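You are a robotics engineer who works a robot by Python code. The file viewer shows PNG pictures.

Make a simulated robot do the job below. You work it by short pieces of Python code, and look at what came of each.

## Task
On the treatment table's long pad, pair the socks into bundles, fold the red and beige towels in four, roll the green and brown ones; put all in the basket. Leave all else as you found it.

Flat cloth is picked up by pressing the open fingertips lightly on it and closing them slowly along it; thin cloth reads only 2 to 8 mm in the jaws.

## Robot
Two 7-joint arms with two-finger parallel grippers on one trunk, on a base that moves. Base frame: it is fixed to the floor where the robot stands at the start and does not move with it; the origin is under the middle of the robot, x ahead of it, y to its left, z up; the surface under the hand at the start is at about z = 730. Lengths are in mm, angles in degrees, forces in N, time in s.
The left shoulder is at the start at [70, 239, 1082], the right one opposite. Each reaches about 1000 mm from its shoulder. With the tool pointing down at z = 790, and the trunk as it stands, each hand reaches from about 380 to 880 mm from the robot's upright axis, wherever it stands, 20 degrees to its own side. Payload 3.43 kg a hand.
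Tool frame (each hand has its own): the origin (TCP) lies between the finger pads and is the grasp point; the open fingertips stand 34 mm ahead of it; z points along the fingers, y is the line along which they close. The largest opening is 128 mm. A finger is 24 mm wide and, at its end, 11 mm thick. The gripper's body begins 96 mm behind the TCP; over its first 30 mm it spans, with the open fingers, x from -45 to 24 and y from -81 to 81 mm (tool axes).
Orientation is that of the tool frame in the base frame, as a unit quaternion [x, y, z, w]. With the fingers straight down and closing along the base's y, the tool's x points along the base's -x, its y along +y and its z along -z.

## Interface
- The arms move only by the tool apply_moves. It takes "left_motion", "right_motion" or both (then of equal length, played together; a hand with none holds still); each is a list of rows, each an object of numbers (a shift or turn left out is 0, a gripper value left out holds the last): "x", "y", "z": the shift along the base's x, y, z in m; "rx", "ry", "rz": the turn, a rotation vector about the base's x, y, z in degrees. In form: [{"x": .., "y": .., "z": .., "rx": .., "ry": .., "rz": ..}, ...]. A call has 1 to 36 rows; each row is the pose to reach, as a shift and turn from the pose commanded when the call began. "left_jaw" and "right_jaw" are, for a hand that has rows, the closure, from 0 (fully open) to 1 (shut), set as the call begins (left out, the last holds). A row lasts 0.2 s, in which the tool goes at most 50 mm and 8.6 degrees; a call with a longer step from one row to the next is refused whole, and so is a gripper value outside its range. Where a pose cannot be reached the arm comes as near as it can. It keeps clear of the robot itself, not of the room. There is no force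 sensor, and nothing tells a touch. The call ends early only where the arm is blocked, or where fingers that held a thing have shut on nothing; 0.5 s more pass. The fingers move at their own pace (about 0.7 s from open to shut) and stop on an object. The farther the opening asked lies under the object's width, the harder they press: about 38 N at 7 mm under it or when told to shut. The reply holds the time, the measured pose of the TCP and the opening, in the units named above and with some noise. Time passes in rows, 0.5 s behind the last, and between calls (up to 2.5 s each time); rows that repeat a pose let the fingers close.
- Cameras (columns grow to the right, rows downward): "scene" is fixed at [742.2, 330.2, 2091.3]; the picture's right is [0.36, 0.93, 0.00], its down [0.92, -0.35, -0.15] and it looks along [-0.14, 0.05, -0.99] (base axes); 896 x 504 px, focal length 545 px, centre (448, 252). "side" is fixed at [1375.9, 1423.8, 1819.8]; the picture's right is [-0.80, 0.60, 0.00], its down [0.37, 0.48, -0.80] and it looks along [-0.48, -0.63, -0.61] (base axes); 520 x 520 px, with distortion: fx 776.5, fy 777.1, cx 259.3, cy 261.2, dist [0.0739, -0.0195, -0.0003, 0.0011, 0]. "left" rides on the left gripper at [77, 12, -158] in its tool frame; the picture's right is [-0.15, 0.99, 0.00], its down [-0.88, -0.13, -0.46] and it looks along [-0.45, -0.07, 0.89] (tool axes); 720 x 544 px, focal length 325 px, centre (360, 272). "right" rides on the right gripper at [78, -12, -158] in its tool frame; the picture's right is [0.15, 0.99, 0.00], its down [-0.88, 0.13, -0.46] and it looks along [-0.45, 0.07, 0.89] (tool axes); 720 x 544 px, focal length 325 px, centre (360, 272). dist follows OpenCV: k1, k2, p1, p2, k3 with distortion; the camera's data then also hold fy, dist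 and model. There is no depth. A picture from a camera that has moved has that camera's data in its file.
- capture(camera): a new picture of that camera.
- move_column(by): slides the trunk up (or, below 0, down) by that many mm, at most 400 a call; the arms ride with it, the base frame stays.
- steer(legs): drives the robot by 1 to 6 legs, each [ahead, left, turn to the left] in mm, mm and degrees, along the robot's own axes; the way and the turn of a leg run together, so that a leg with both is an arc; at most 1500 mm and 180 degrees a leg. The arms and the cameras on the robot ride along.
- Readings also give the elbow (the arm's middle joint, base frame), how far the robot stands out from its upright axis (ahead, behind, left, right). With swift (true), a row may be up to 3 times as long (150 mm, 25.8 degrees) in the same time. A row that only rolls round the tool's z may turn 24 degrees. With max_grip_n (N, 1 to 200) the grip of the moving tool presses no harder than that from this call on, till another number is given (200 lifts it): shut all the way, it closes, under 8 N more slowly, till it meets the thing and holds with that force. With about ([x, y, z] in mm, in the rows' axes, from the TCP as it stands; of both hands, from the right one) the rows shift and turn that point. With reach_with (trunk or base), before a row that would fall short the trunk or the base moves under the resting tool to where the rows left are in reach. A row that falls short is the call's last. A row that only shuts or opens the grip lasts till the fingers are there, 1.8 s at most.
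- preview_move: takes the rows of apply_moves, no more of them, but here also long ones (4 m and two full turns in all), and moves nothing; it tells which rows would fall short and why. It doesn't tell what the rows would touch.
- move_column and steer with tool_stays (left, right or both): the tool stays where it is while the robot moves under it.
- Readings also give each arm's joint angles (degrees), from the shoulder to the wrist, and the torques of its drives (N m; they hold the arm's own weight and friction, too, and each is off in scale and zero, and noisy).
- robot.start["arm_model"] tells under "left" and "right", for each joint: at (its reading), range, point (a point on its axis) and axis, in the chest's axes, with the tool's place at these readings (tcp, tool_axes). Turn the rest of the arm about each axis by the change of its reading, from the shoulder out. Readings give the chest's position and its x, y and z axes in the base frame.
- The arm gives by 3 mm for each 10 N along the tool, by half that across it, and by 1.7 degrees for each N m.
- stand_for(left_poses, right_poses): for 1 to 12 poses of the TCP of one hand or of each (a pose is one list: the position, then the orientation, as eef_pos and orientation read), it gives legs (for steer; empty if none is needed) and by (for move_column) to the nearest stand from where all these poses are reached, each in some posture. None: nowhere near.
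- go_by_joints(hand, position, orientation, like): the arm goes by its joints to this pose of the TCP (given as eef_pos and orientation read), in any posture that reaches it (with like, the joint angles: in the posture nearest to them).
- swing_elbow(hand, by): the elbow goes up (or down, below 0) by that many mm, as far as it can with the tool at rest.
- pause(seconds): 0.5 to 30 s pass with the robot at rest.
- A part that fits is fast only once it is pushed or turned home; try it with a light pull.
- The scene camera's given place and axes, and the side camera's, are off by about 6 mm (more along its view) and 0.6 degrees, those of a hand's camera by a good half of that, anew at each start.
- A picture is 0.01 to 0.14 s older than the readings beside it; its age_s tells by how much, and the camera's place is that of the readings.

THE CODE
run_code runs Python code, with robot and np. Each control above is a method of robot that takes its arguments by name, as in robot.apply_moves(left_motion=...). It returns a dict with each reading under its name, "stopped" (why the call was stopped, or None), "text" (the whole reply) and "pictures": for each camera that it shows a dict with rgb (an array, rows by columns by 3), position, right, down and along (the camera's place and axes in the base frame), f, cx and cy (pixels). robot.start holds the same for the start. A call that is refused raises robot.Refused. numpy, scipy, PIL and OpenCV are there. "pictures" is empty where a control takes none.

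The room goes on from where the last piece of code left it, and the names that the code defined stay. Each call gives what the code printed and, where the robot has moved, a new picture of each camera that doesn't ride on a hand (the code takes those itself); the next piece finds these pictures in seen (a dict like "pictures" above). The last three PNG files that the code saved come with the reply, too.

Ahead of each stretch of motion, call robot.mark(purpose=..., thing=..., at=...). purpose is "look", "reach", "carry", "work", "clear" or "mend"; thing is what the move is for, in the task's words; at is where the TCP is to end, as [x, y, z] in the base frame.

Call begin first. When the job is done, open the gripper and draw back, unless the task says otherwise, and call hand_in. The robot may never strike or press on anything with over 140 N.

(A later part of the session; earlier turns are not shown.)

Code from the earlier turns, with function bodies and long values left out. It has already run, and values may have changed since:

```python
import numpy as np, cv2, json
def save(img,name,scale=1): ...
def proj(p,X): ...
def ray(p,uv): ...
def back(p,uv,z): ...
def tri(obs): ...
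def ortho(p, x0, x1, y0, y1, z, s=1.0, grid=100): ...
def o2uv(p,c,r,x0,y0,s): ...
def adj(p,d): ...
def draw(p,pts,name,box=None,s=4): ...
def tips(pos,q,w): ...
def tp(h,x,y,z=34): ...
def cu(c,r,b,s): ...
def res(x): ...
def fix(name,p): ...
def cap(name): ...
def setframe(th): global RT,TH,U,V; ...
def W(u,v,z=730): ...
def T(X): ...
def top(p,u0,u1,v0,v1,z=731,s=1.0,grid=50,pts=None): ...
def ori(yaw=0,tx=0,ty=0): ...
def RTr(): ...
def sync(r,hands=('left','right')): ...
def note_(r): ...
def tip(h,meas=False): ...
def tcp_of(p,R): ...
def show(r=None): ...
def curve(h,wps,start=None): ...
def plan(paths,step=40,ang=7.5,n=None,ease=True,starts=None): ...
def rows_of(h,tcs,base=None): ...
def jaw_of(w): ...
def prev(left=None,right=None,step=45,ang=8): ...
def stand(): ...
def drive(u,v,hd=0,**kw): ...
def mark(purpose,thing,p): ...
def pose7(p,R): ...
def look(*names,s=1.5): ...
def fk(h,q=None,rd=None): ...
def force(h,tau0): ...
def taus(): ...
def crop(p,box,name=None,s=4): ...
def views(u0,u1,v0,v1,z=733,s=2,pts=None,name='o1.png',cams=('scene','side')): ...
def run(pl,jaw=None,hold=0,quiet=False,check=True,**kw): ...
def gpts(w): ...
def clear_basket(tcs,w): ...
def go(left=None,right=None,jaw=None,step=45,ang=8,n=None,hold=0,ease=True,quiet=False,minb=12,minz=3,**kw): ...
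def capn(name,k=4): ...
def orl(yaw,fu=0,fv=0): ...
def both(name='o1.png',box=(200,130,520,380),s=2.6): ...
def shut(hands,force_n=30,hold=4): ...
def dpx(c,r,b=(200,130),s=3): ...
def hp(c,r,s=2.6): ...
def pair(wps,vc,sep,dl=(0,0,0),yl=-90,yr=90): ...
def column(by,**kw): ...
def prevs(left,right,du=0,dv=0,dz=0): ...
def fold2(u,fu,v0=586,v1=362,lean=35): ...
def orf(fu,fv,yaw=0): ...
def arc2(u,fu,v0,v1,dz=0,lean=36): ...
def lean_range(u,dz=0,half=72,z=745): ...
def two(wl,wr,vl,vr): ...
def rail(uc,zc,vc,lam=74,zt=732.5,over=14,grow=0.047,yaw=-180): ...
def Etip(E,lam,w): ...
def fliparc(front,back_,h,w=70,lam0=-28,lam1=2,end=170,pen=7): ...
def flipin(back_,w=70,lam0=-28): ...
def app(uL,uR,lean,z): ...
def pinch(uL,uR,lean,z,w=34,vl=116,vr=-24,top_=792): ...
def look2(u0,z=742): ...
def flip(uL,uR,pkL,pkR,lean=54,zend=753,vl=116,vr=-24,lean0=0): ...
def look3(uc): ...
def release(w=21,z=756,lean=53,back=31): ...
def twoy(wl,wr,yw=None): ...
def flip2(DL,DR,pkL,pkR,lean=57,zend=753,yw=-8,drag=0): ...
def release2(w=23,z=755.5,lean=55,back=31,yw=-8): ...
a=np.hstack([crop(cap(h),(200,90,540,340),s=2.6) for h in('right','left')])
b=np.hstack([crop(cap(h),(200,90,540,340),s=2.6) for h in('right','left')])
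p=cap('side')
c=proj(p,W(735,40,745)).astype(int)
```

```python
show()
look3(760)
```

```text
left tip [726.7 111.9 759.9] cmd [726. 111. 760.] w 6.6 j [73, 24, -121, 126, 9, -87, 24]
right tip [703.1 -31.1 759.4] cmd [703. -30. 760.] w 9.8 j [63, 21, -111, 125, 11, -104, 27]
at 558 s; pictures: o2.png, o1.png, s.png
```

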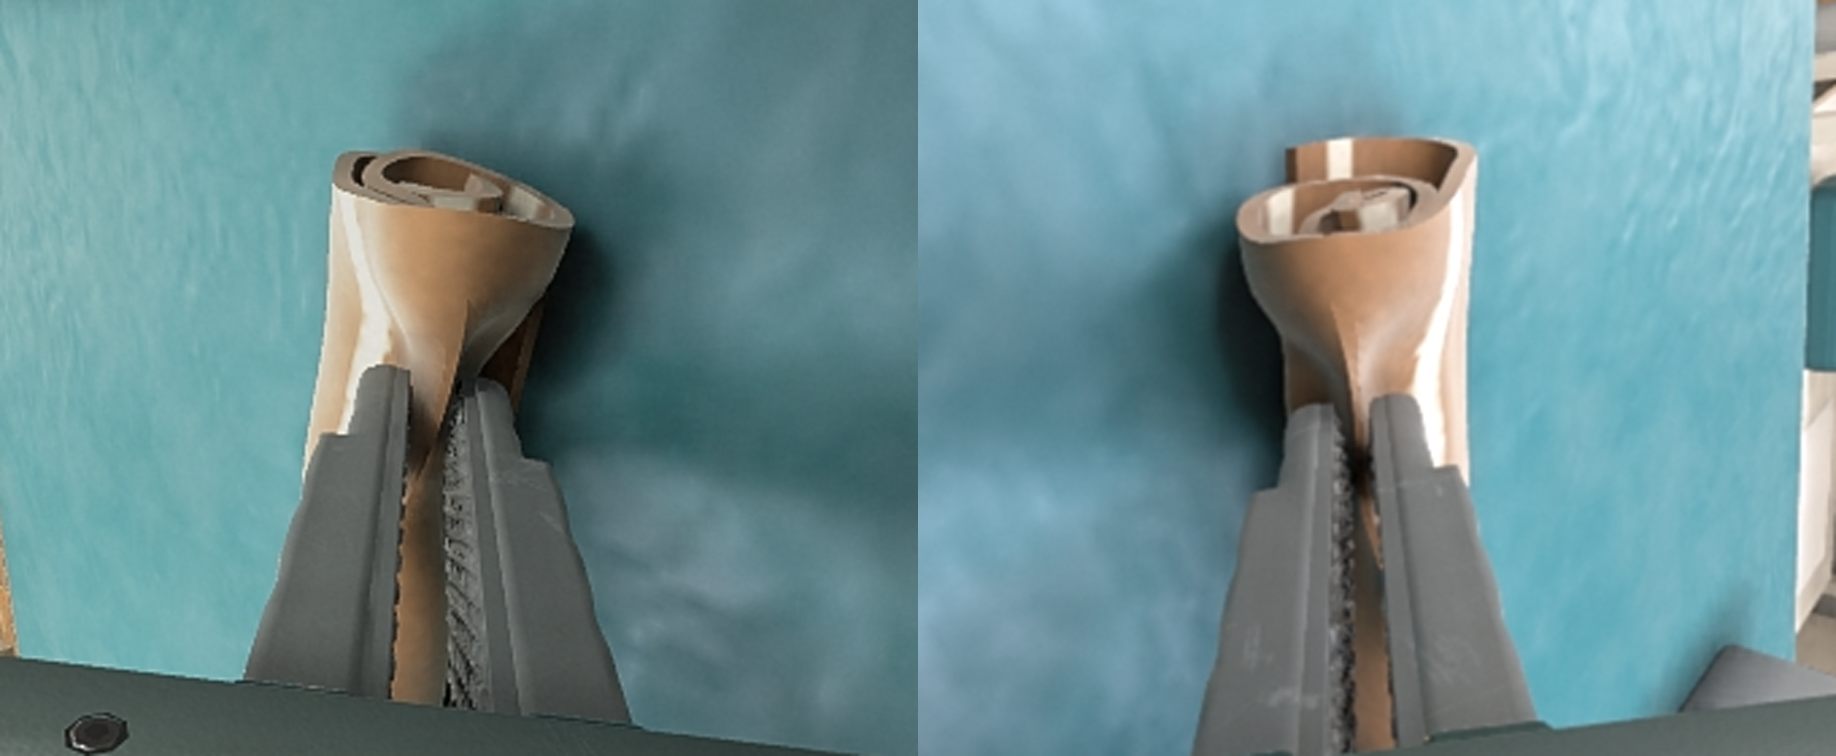

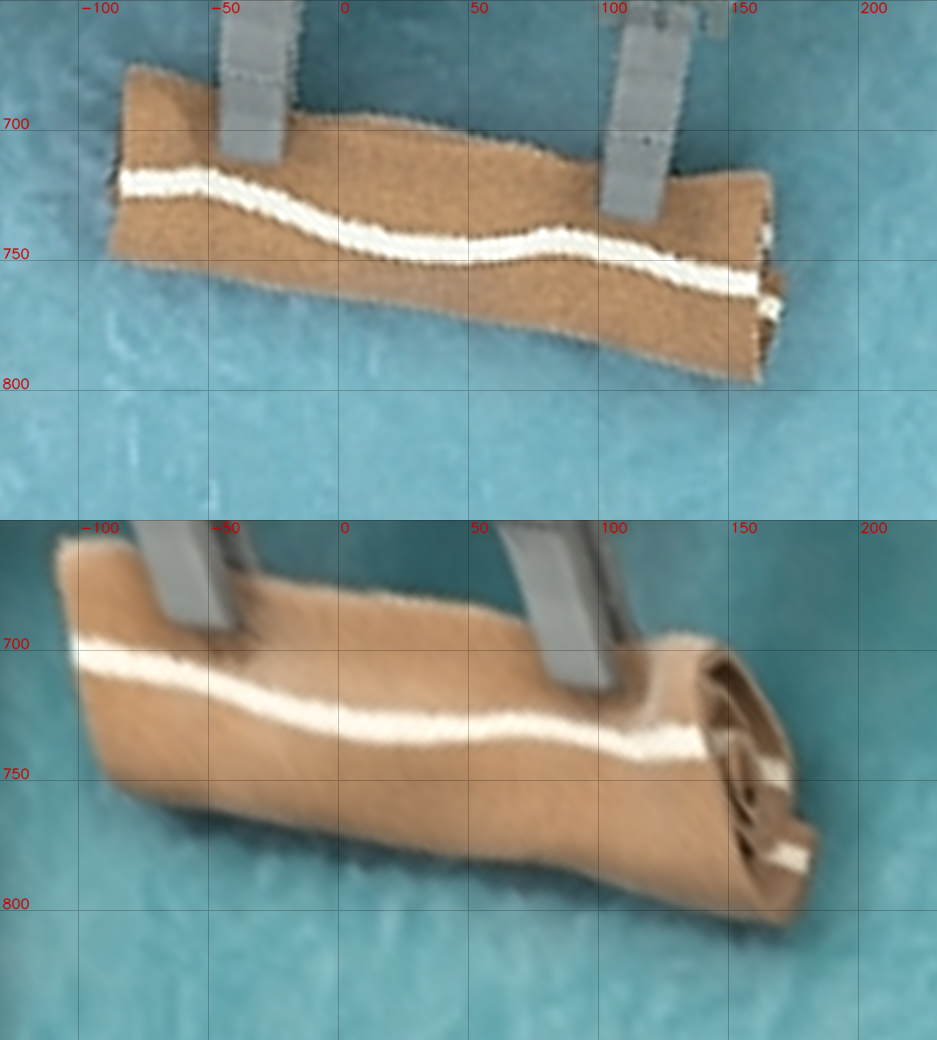

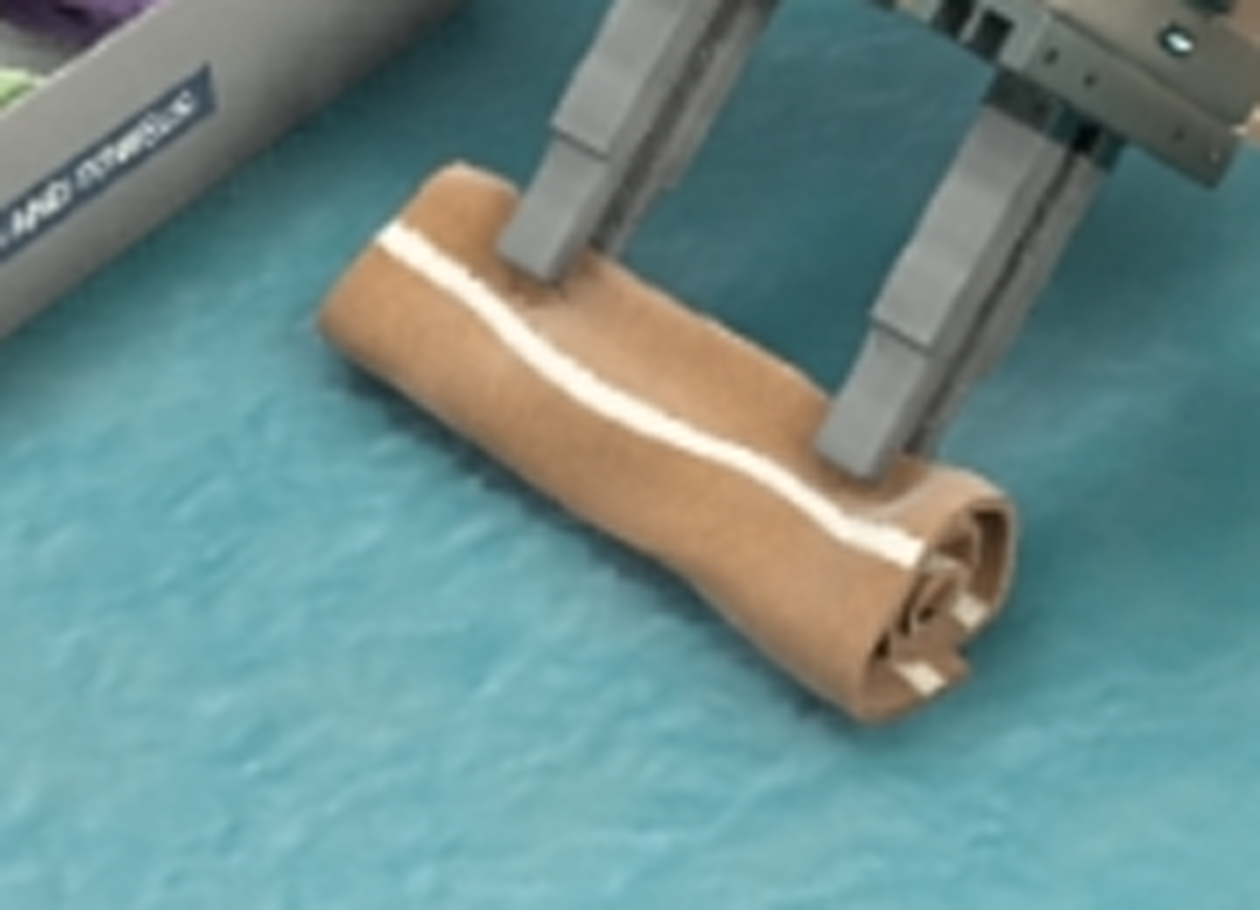

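```python
k=np.tan(np.radians(8))
def pathu(p,D):
    w=[(0.18*D,771,40),(0.42*D,779,29),(0.66*D,779,16),(0.86*D,773,4),(D,765,-5)]
    return [(p[0]+a,p[1]-k*a,b,c) for a,b,c in w]
mark('mend','brown towel',(826,25,765))
go(**twoy(pathu((726,111),108),pathu((703,-30),108)),step=25,ang=8)
look3(810)
```

```text
left tip [834.3  95.8 764.8] cmd [834.   95.8 765. ] w 5.5 j [84, 13, -109, 72, 95, -72, -40]
right tip [810.9 -46.4 764.9] cmd [811.  -45.2 765. ] w 8.6 j [74, 21, -91, 81, 80, -83, -22]
at 561 s; pictures: scene, side, o2.png, o1.png, s.png
```

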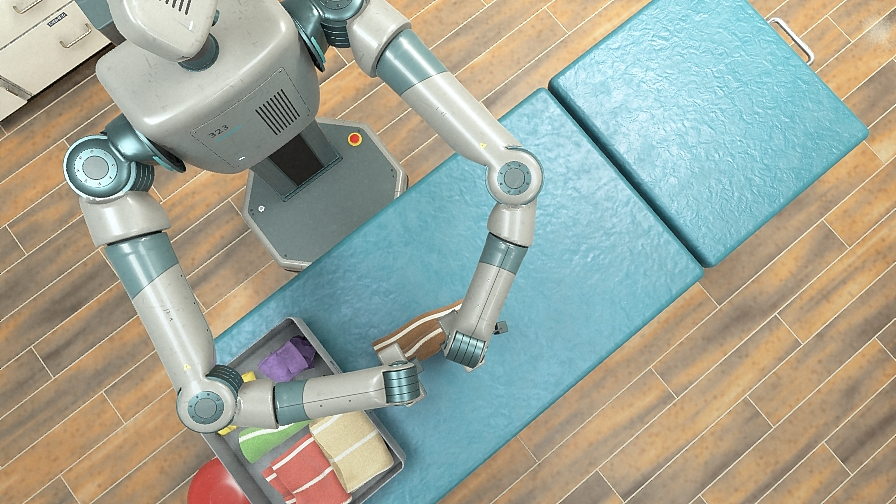

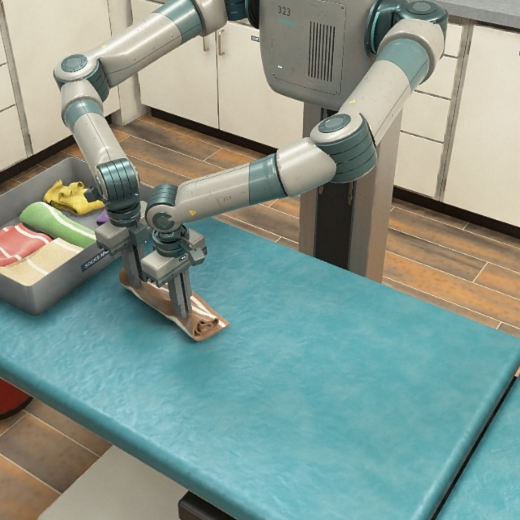

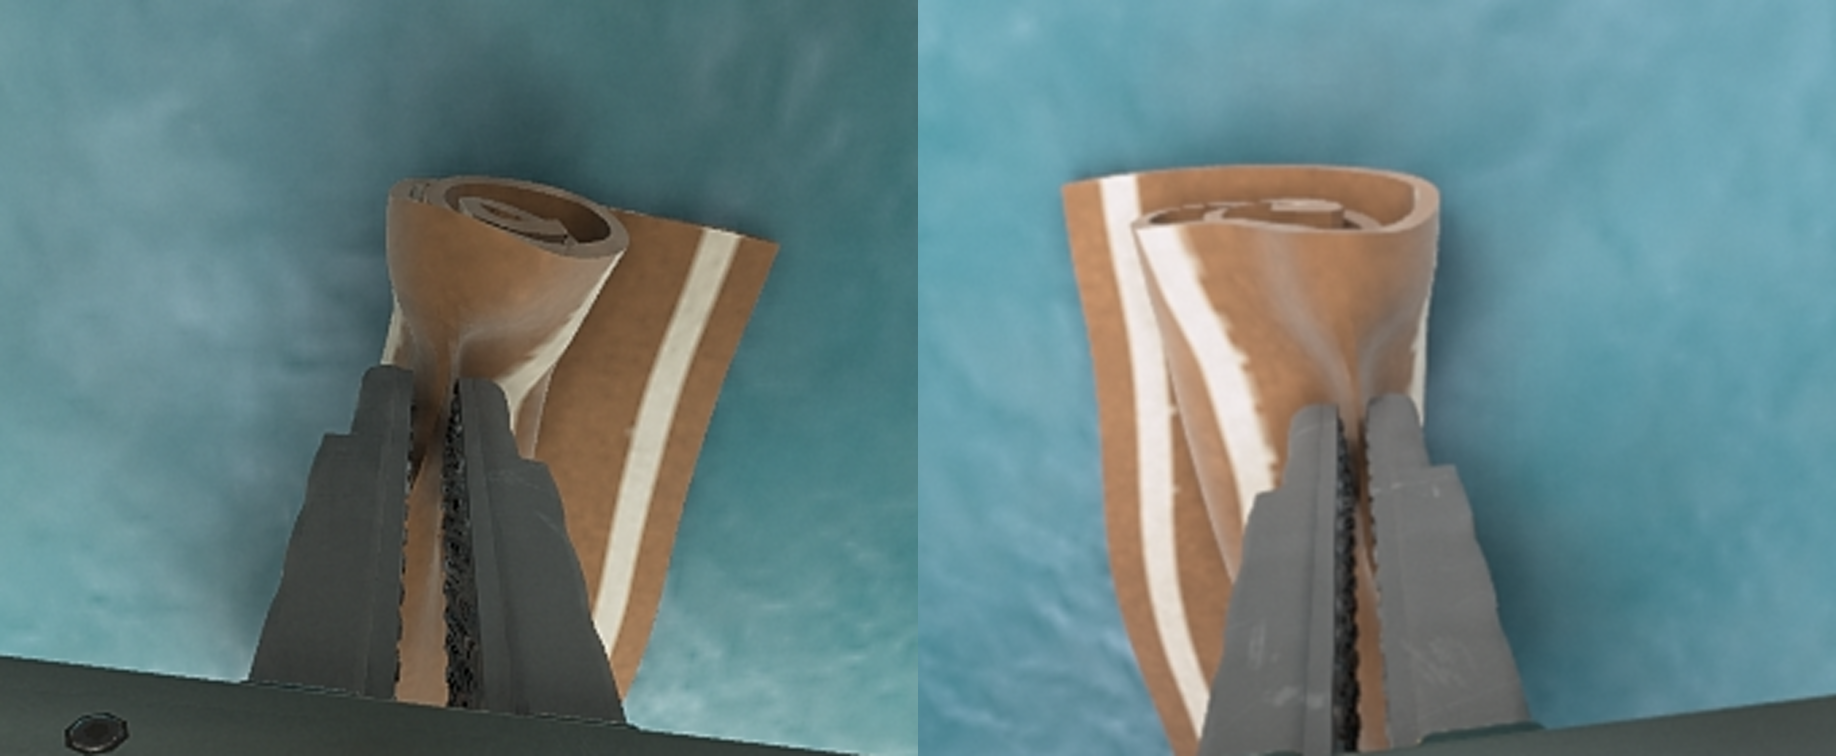

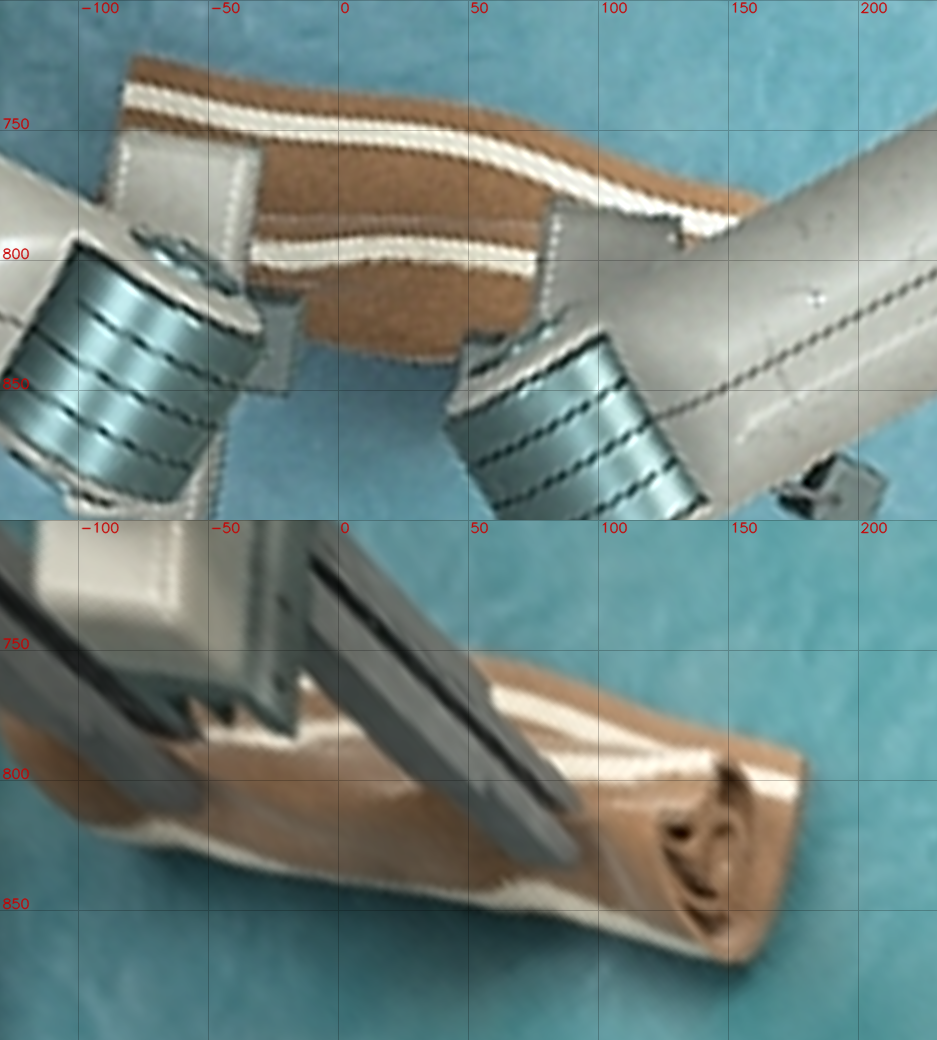

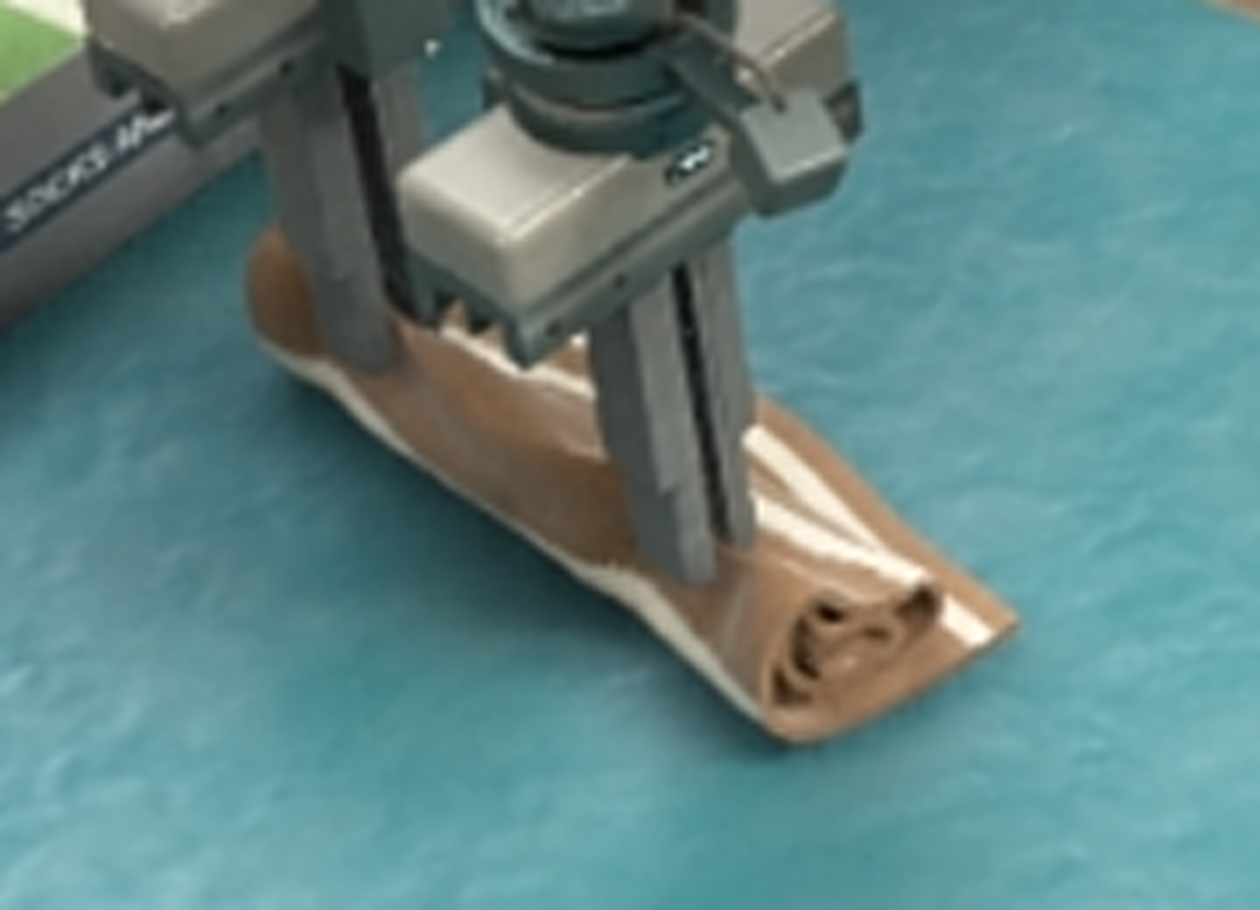

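```python
mark('clear','brown towel',(815,28,800))
go(**twoy([(836,95.5,763,-5)],[(813,-45.5,763,-5)]),n=1,hold=1,jaw={'left':24,'right':24},quiet=True)
go(**twoy([(836,95.5,778,-3),(822,97,797,3)],[(813,-45.5,778,-3),(799,-44,797,3)]),step=18)
look3(810)
pp={h:cap(h) for h in('left','right')}
save(np.hstack([top(pp['right'],700,880,-130,50,742,5,25),top(pp['left'],720,900,20,200,742,5,25)]),'o1.png')
```

```text
left tip [822.7  97.2 797.2] cmd [822.  97. 797.] w 24.2 j [89, 17, -111, 87, 87, -67, -27]
right tip [799.  -45.4 796.1] cmd [799. -44. 797.] w 23.8 j [76, 25, -92, 94, 74, -83, -12]
at 563 s; pictures: scene, side, o2.png, s.png, o1.png
```

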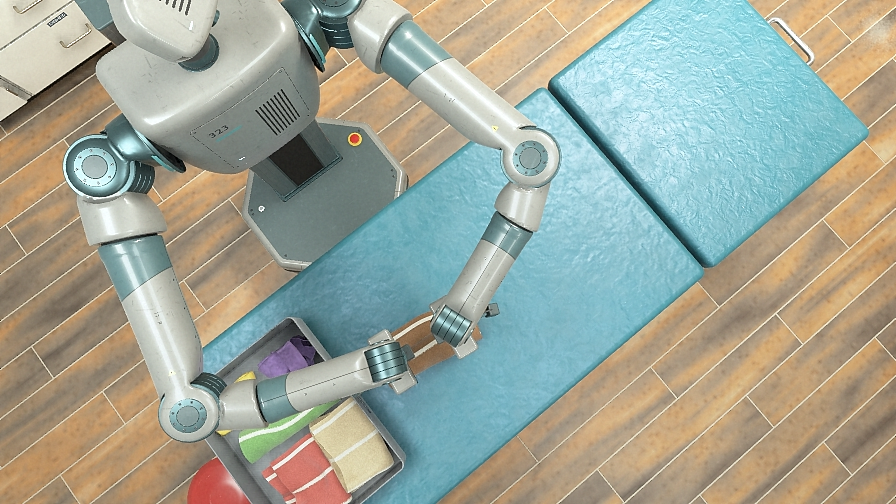

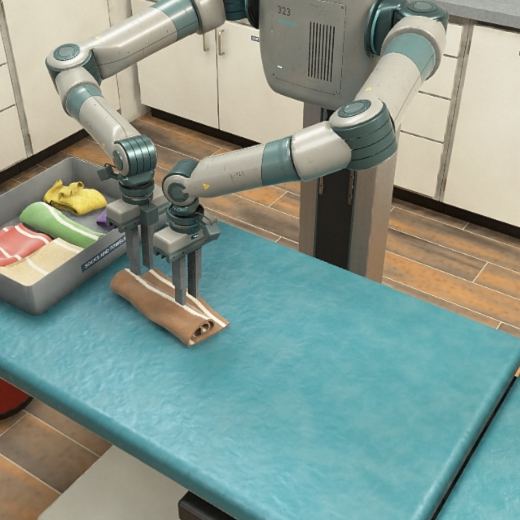

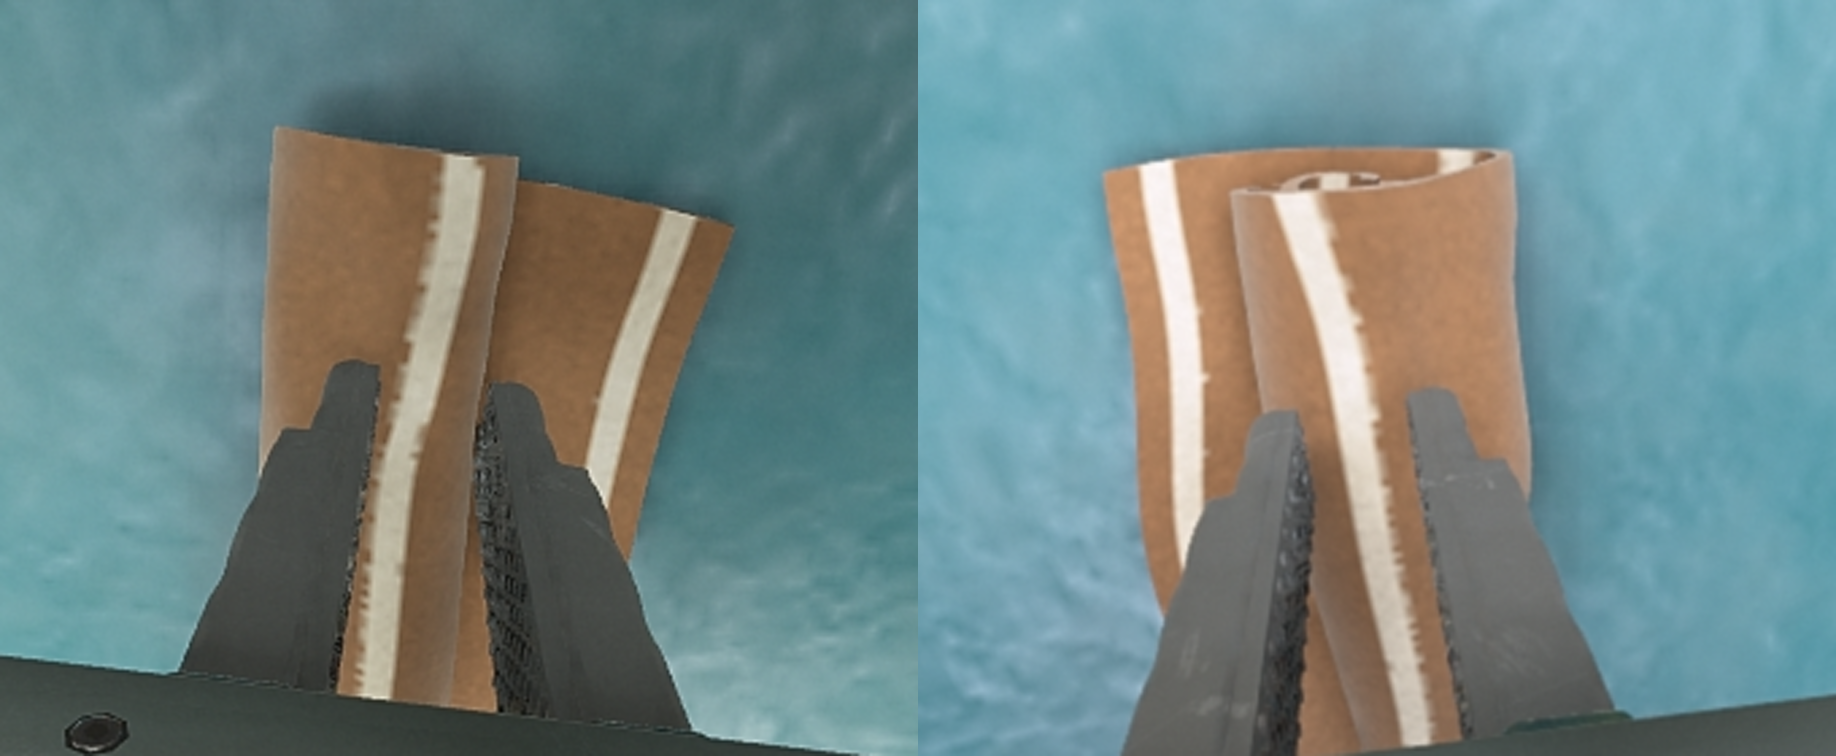

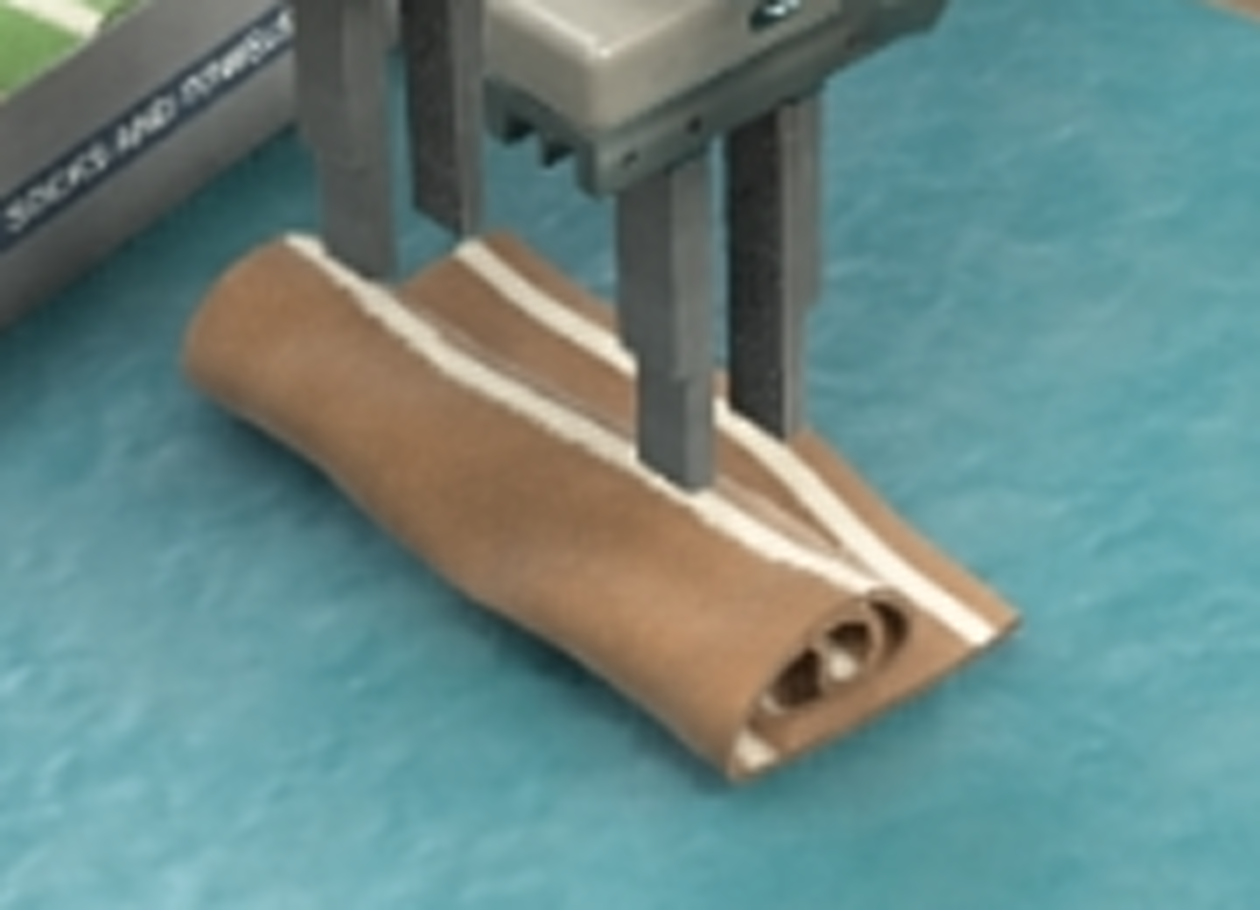

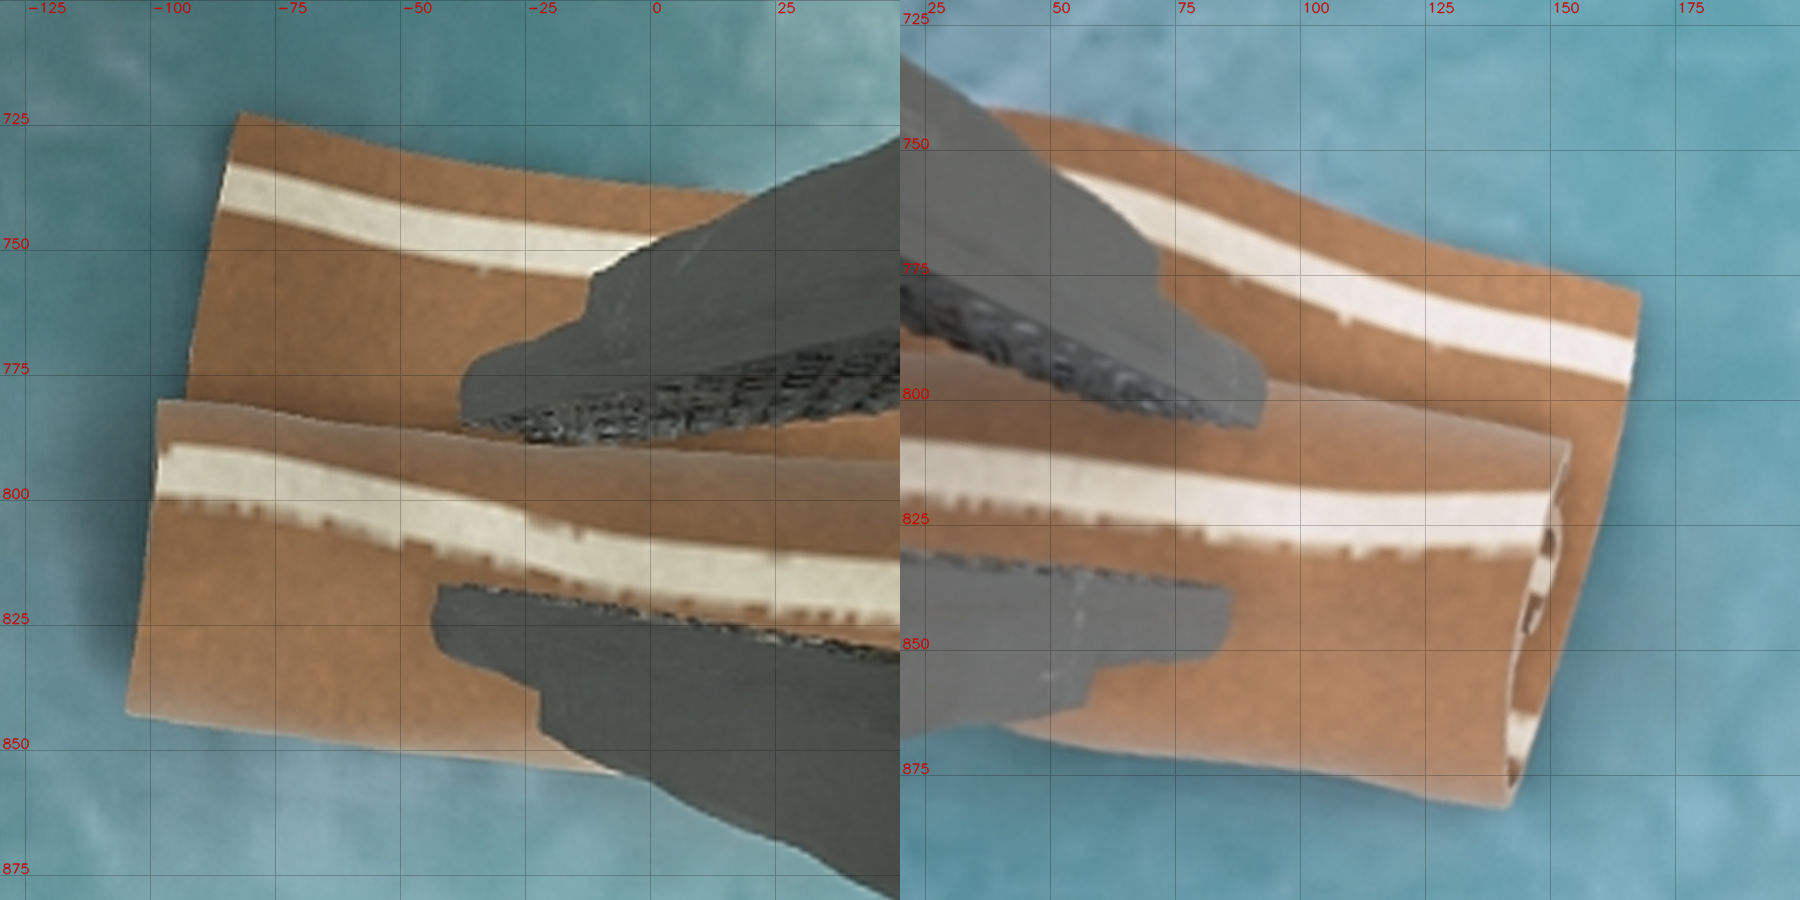

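```python
mark('work','brown towel',(769,22,732.4))
go(**twoy([(783,94,790,5),(773,95,764,5),(775,95,741,5),(775.5,95,732.4,5)],[(773,-47,790,5),(761,-46,764,5),(763,-46,741,5),(763.5,-46,732.4,5)]),step=18,jaw={'left':13,'right':15},minz=-3)
look2(720)
```

```text
left tip [775.7  95.1 734.1] cmd [775.5  95.  732.4] w 12.5 j [84, 18, -115, 93, 77, -63, -17]
right tip [763.  -47.3 734.5] cmd [763.5 -46.  732.4] w 14.8 j [70, 26, -94, 98, 65, -79, -7]
at 565 s; pictures: scene, side, o1.png, o2.png
```

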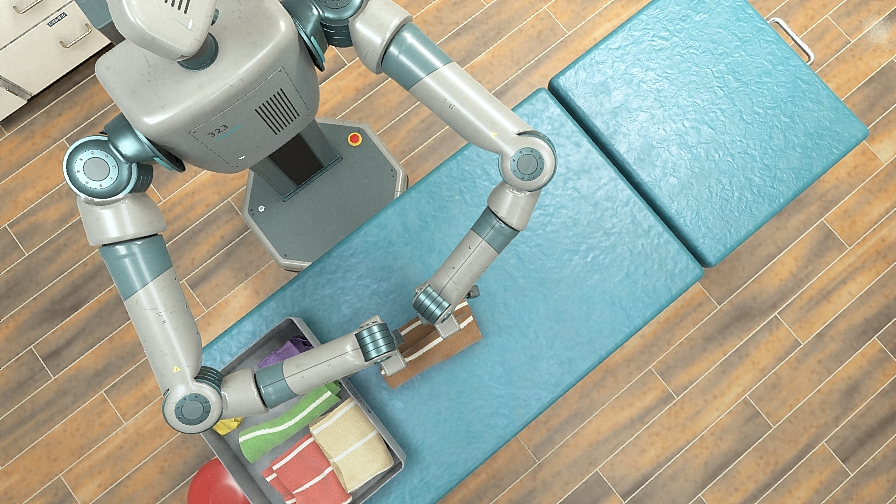

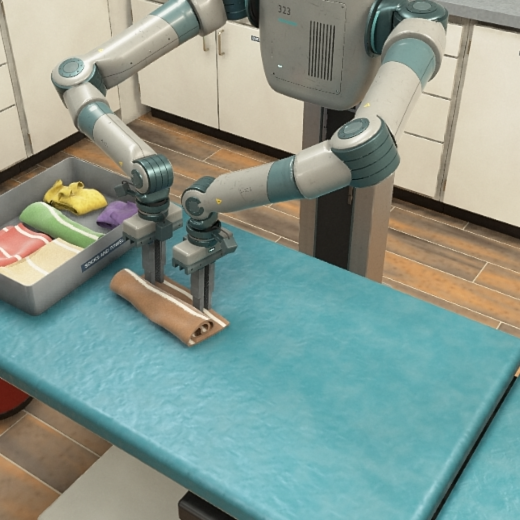

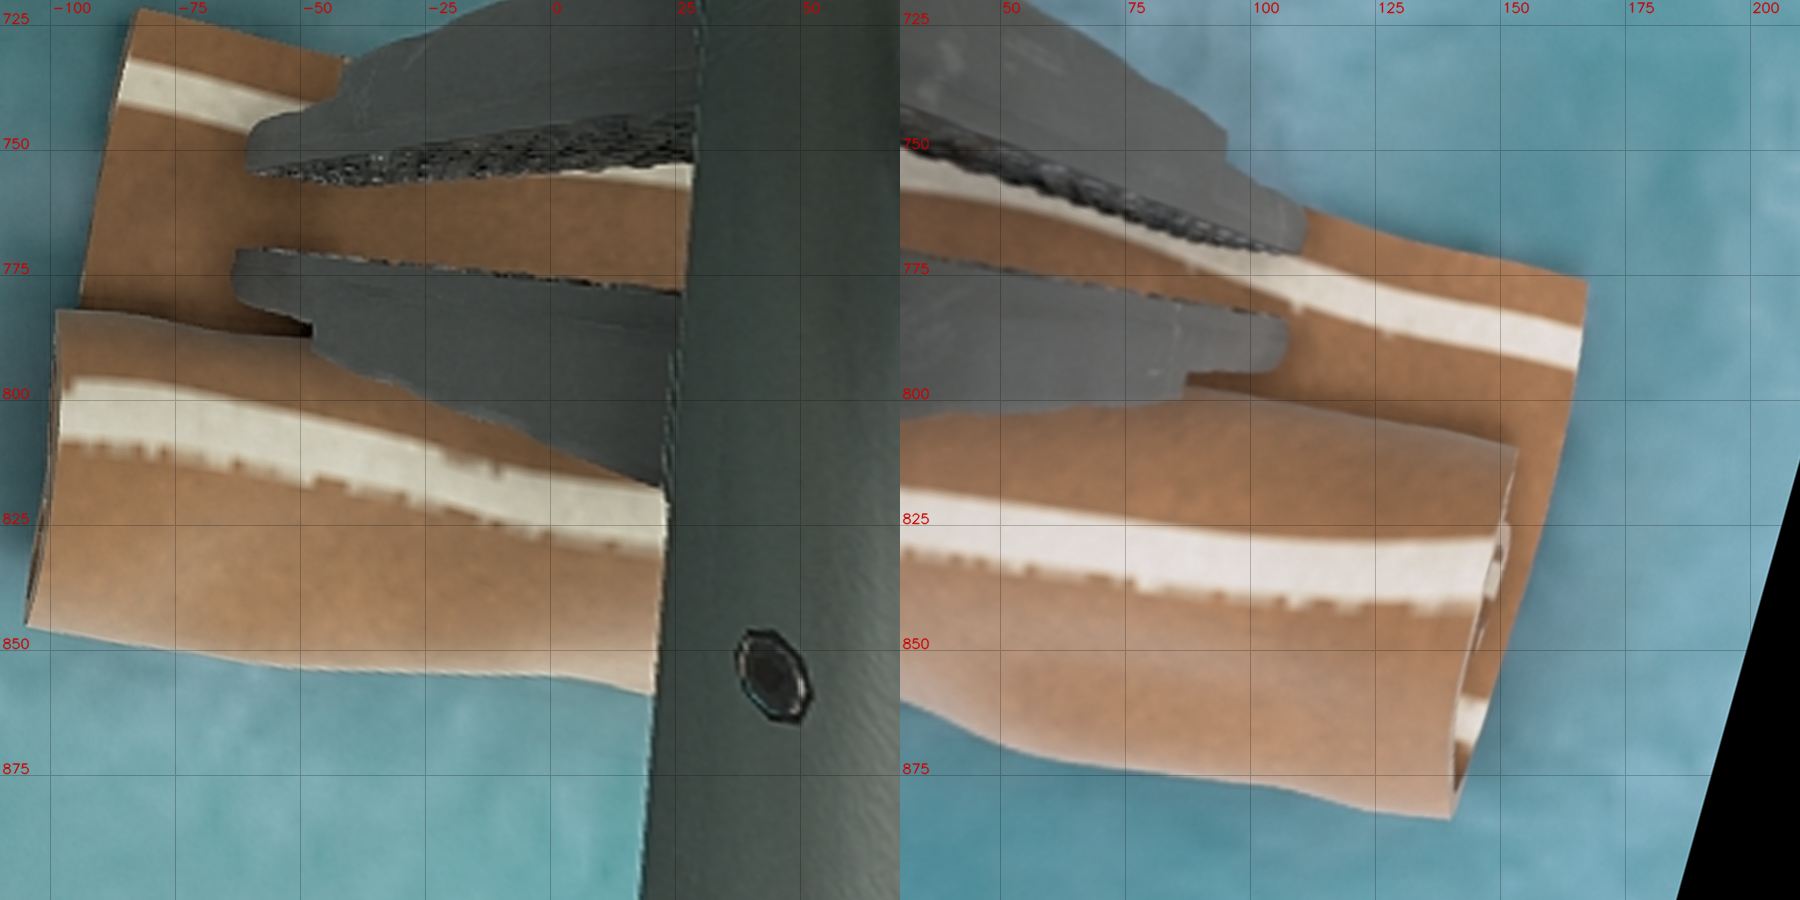

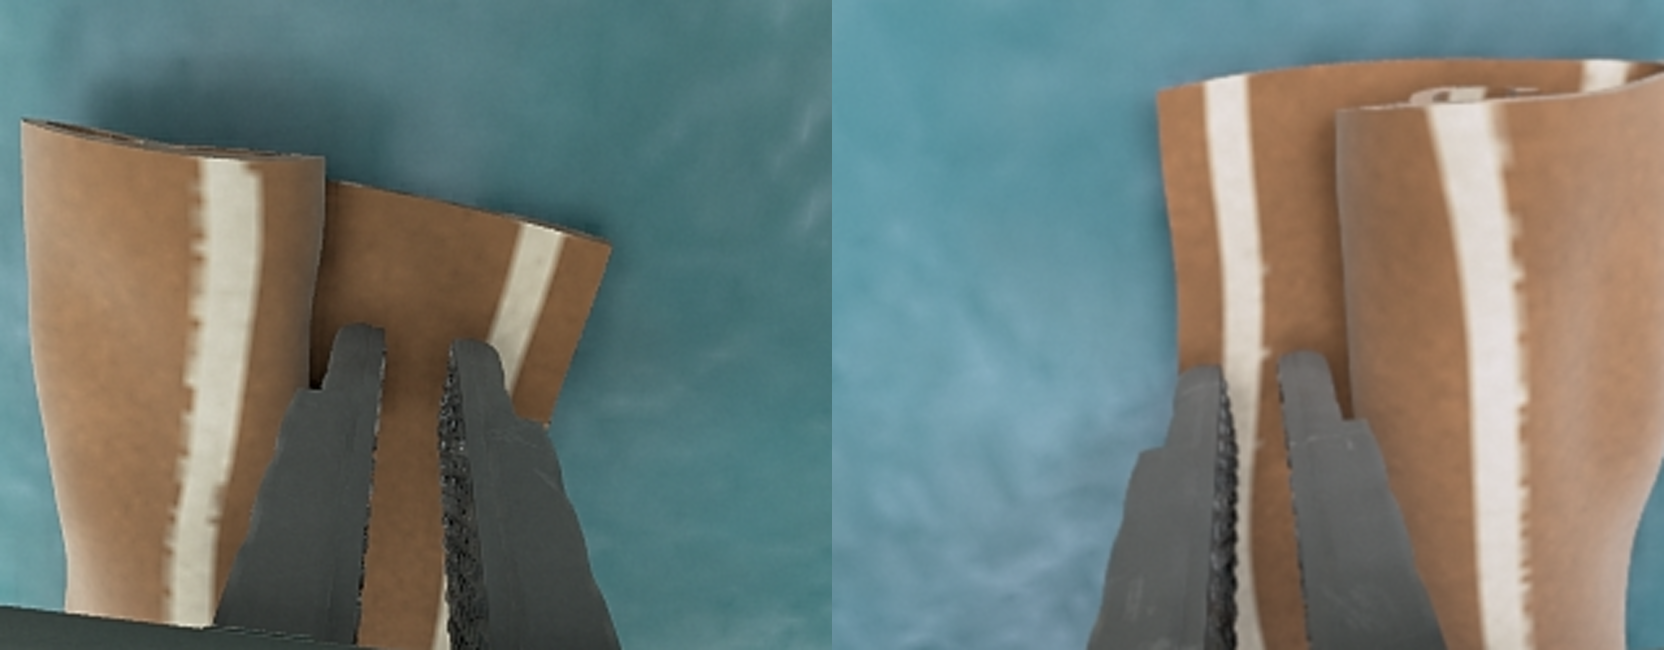

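```python
mark('work','brown towel',(769,22,733))
go(**twoy([(775.5,95,733.4,5)],[(763.5,-46,733,5)]),n=1,hold=2,jaw={'left':46,'right':36},minz=-4)
look2(710)
p=cap('side'); c=proj(p,W(810,50,745)).astype(int); save(crop(p,(c[0]-90,c[1]-70,c[0]+90,c[1]+60),s=7),'s.png')
```

```text
left tip [776.5  94.4 735.2] cmd [775.5  95.  733.4] w 46.0 j [84, 18, -114, 93, 77, -63, -17]
right tip [764.2 -47.1 734.9] cmd [763.5 -46.  733. ] w 35.5 j [70, 26, -94, 98, 66, -79, -7]
at 565 s; pictures: scene, side, o1.png, o2.png, s.png
```

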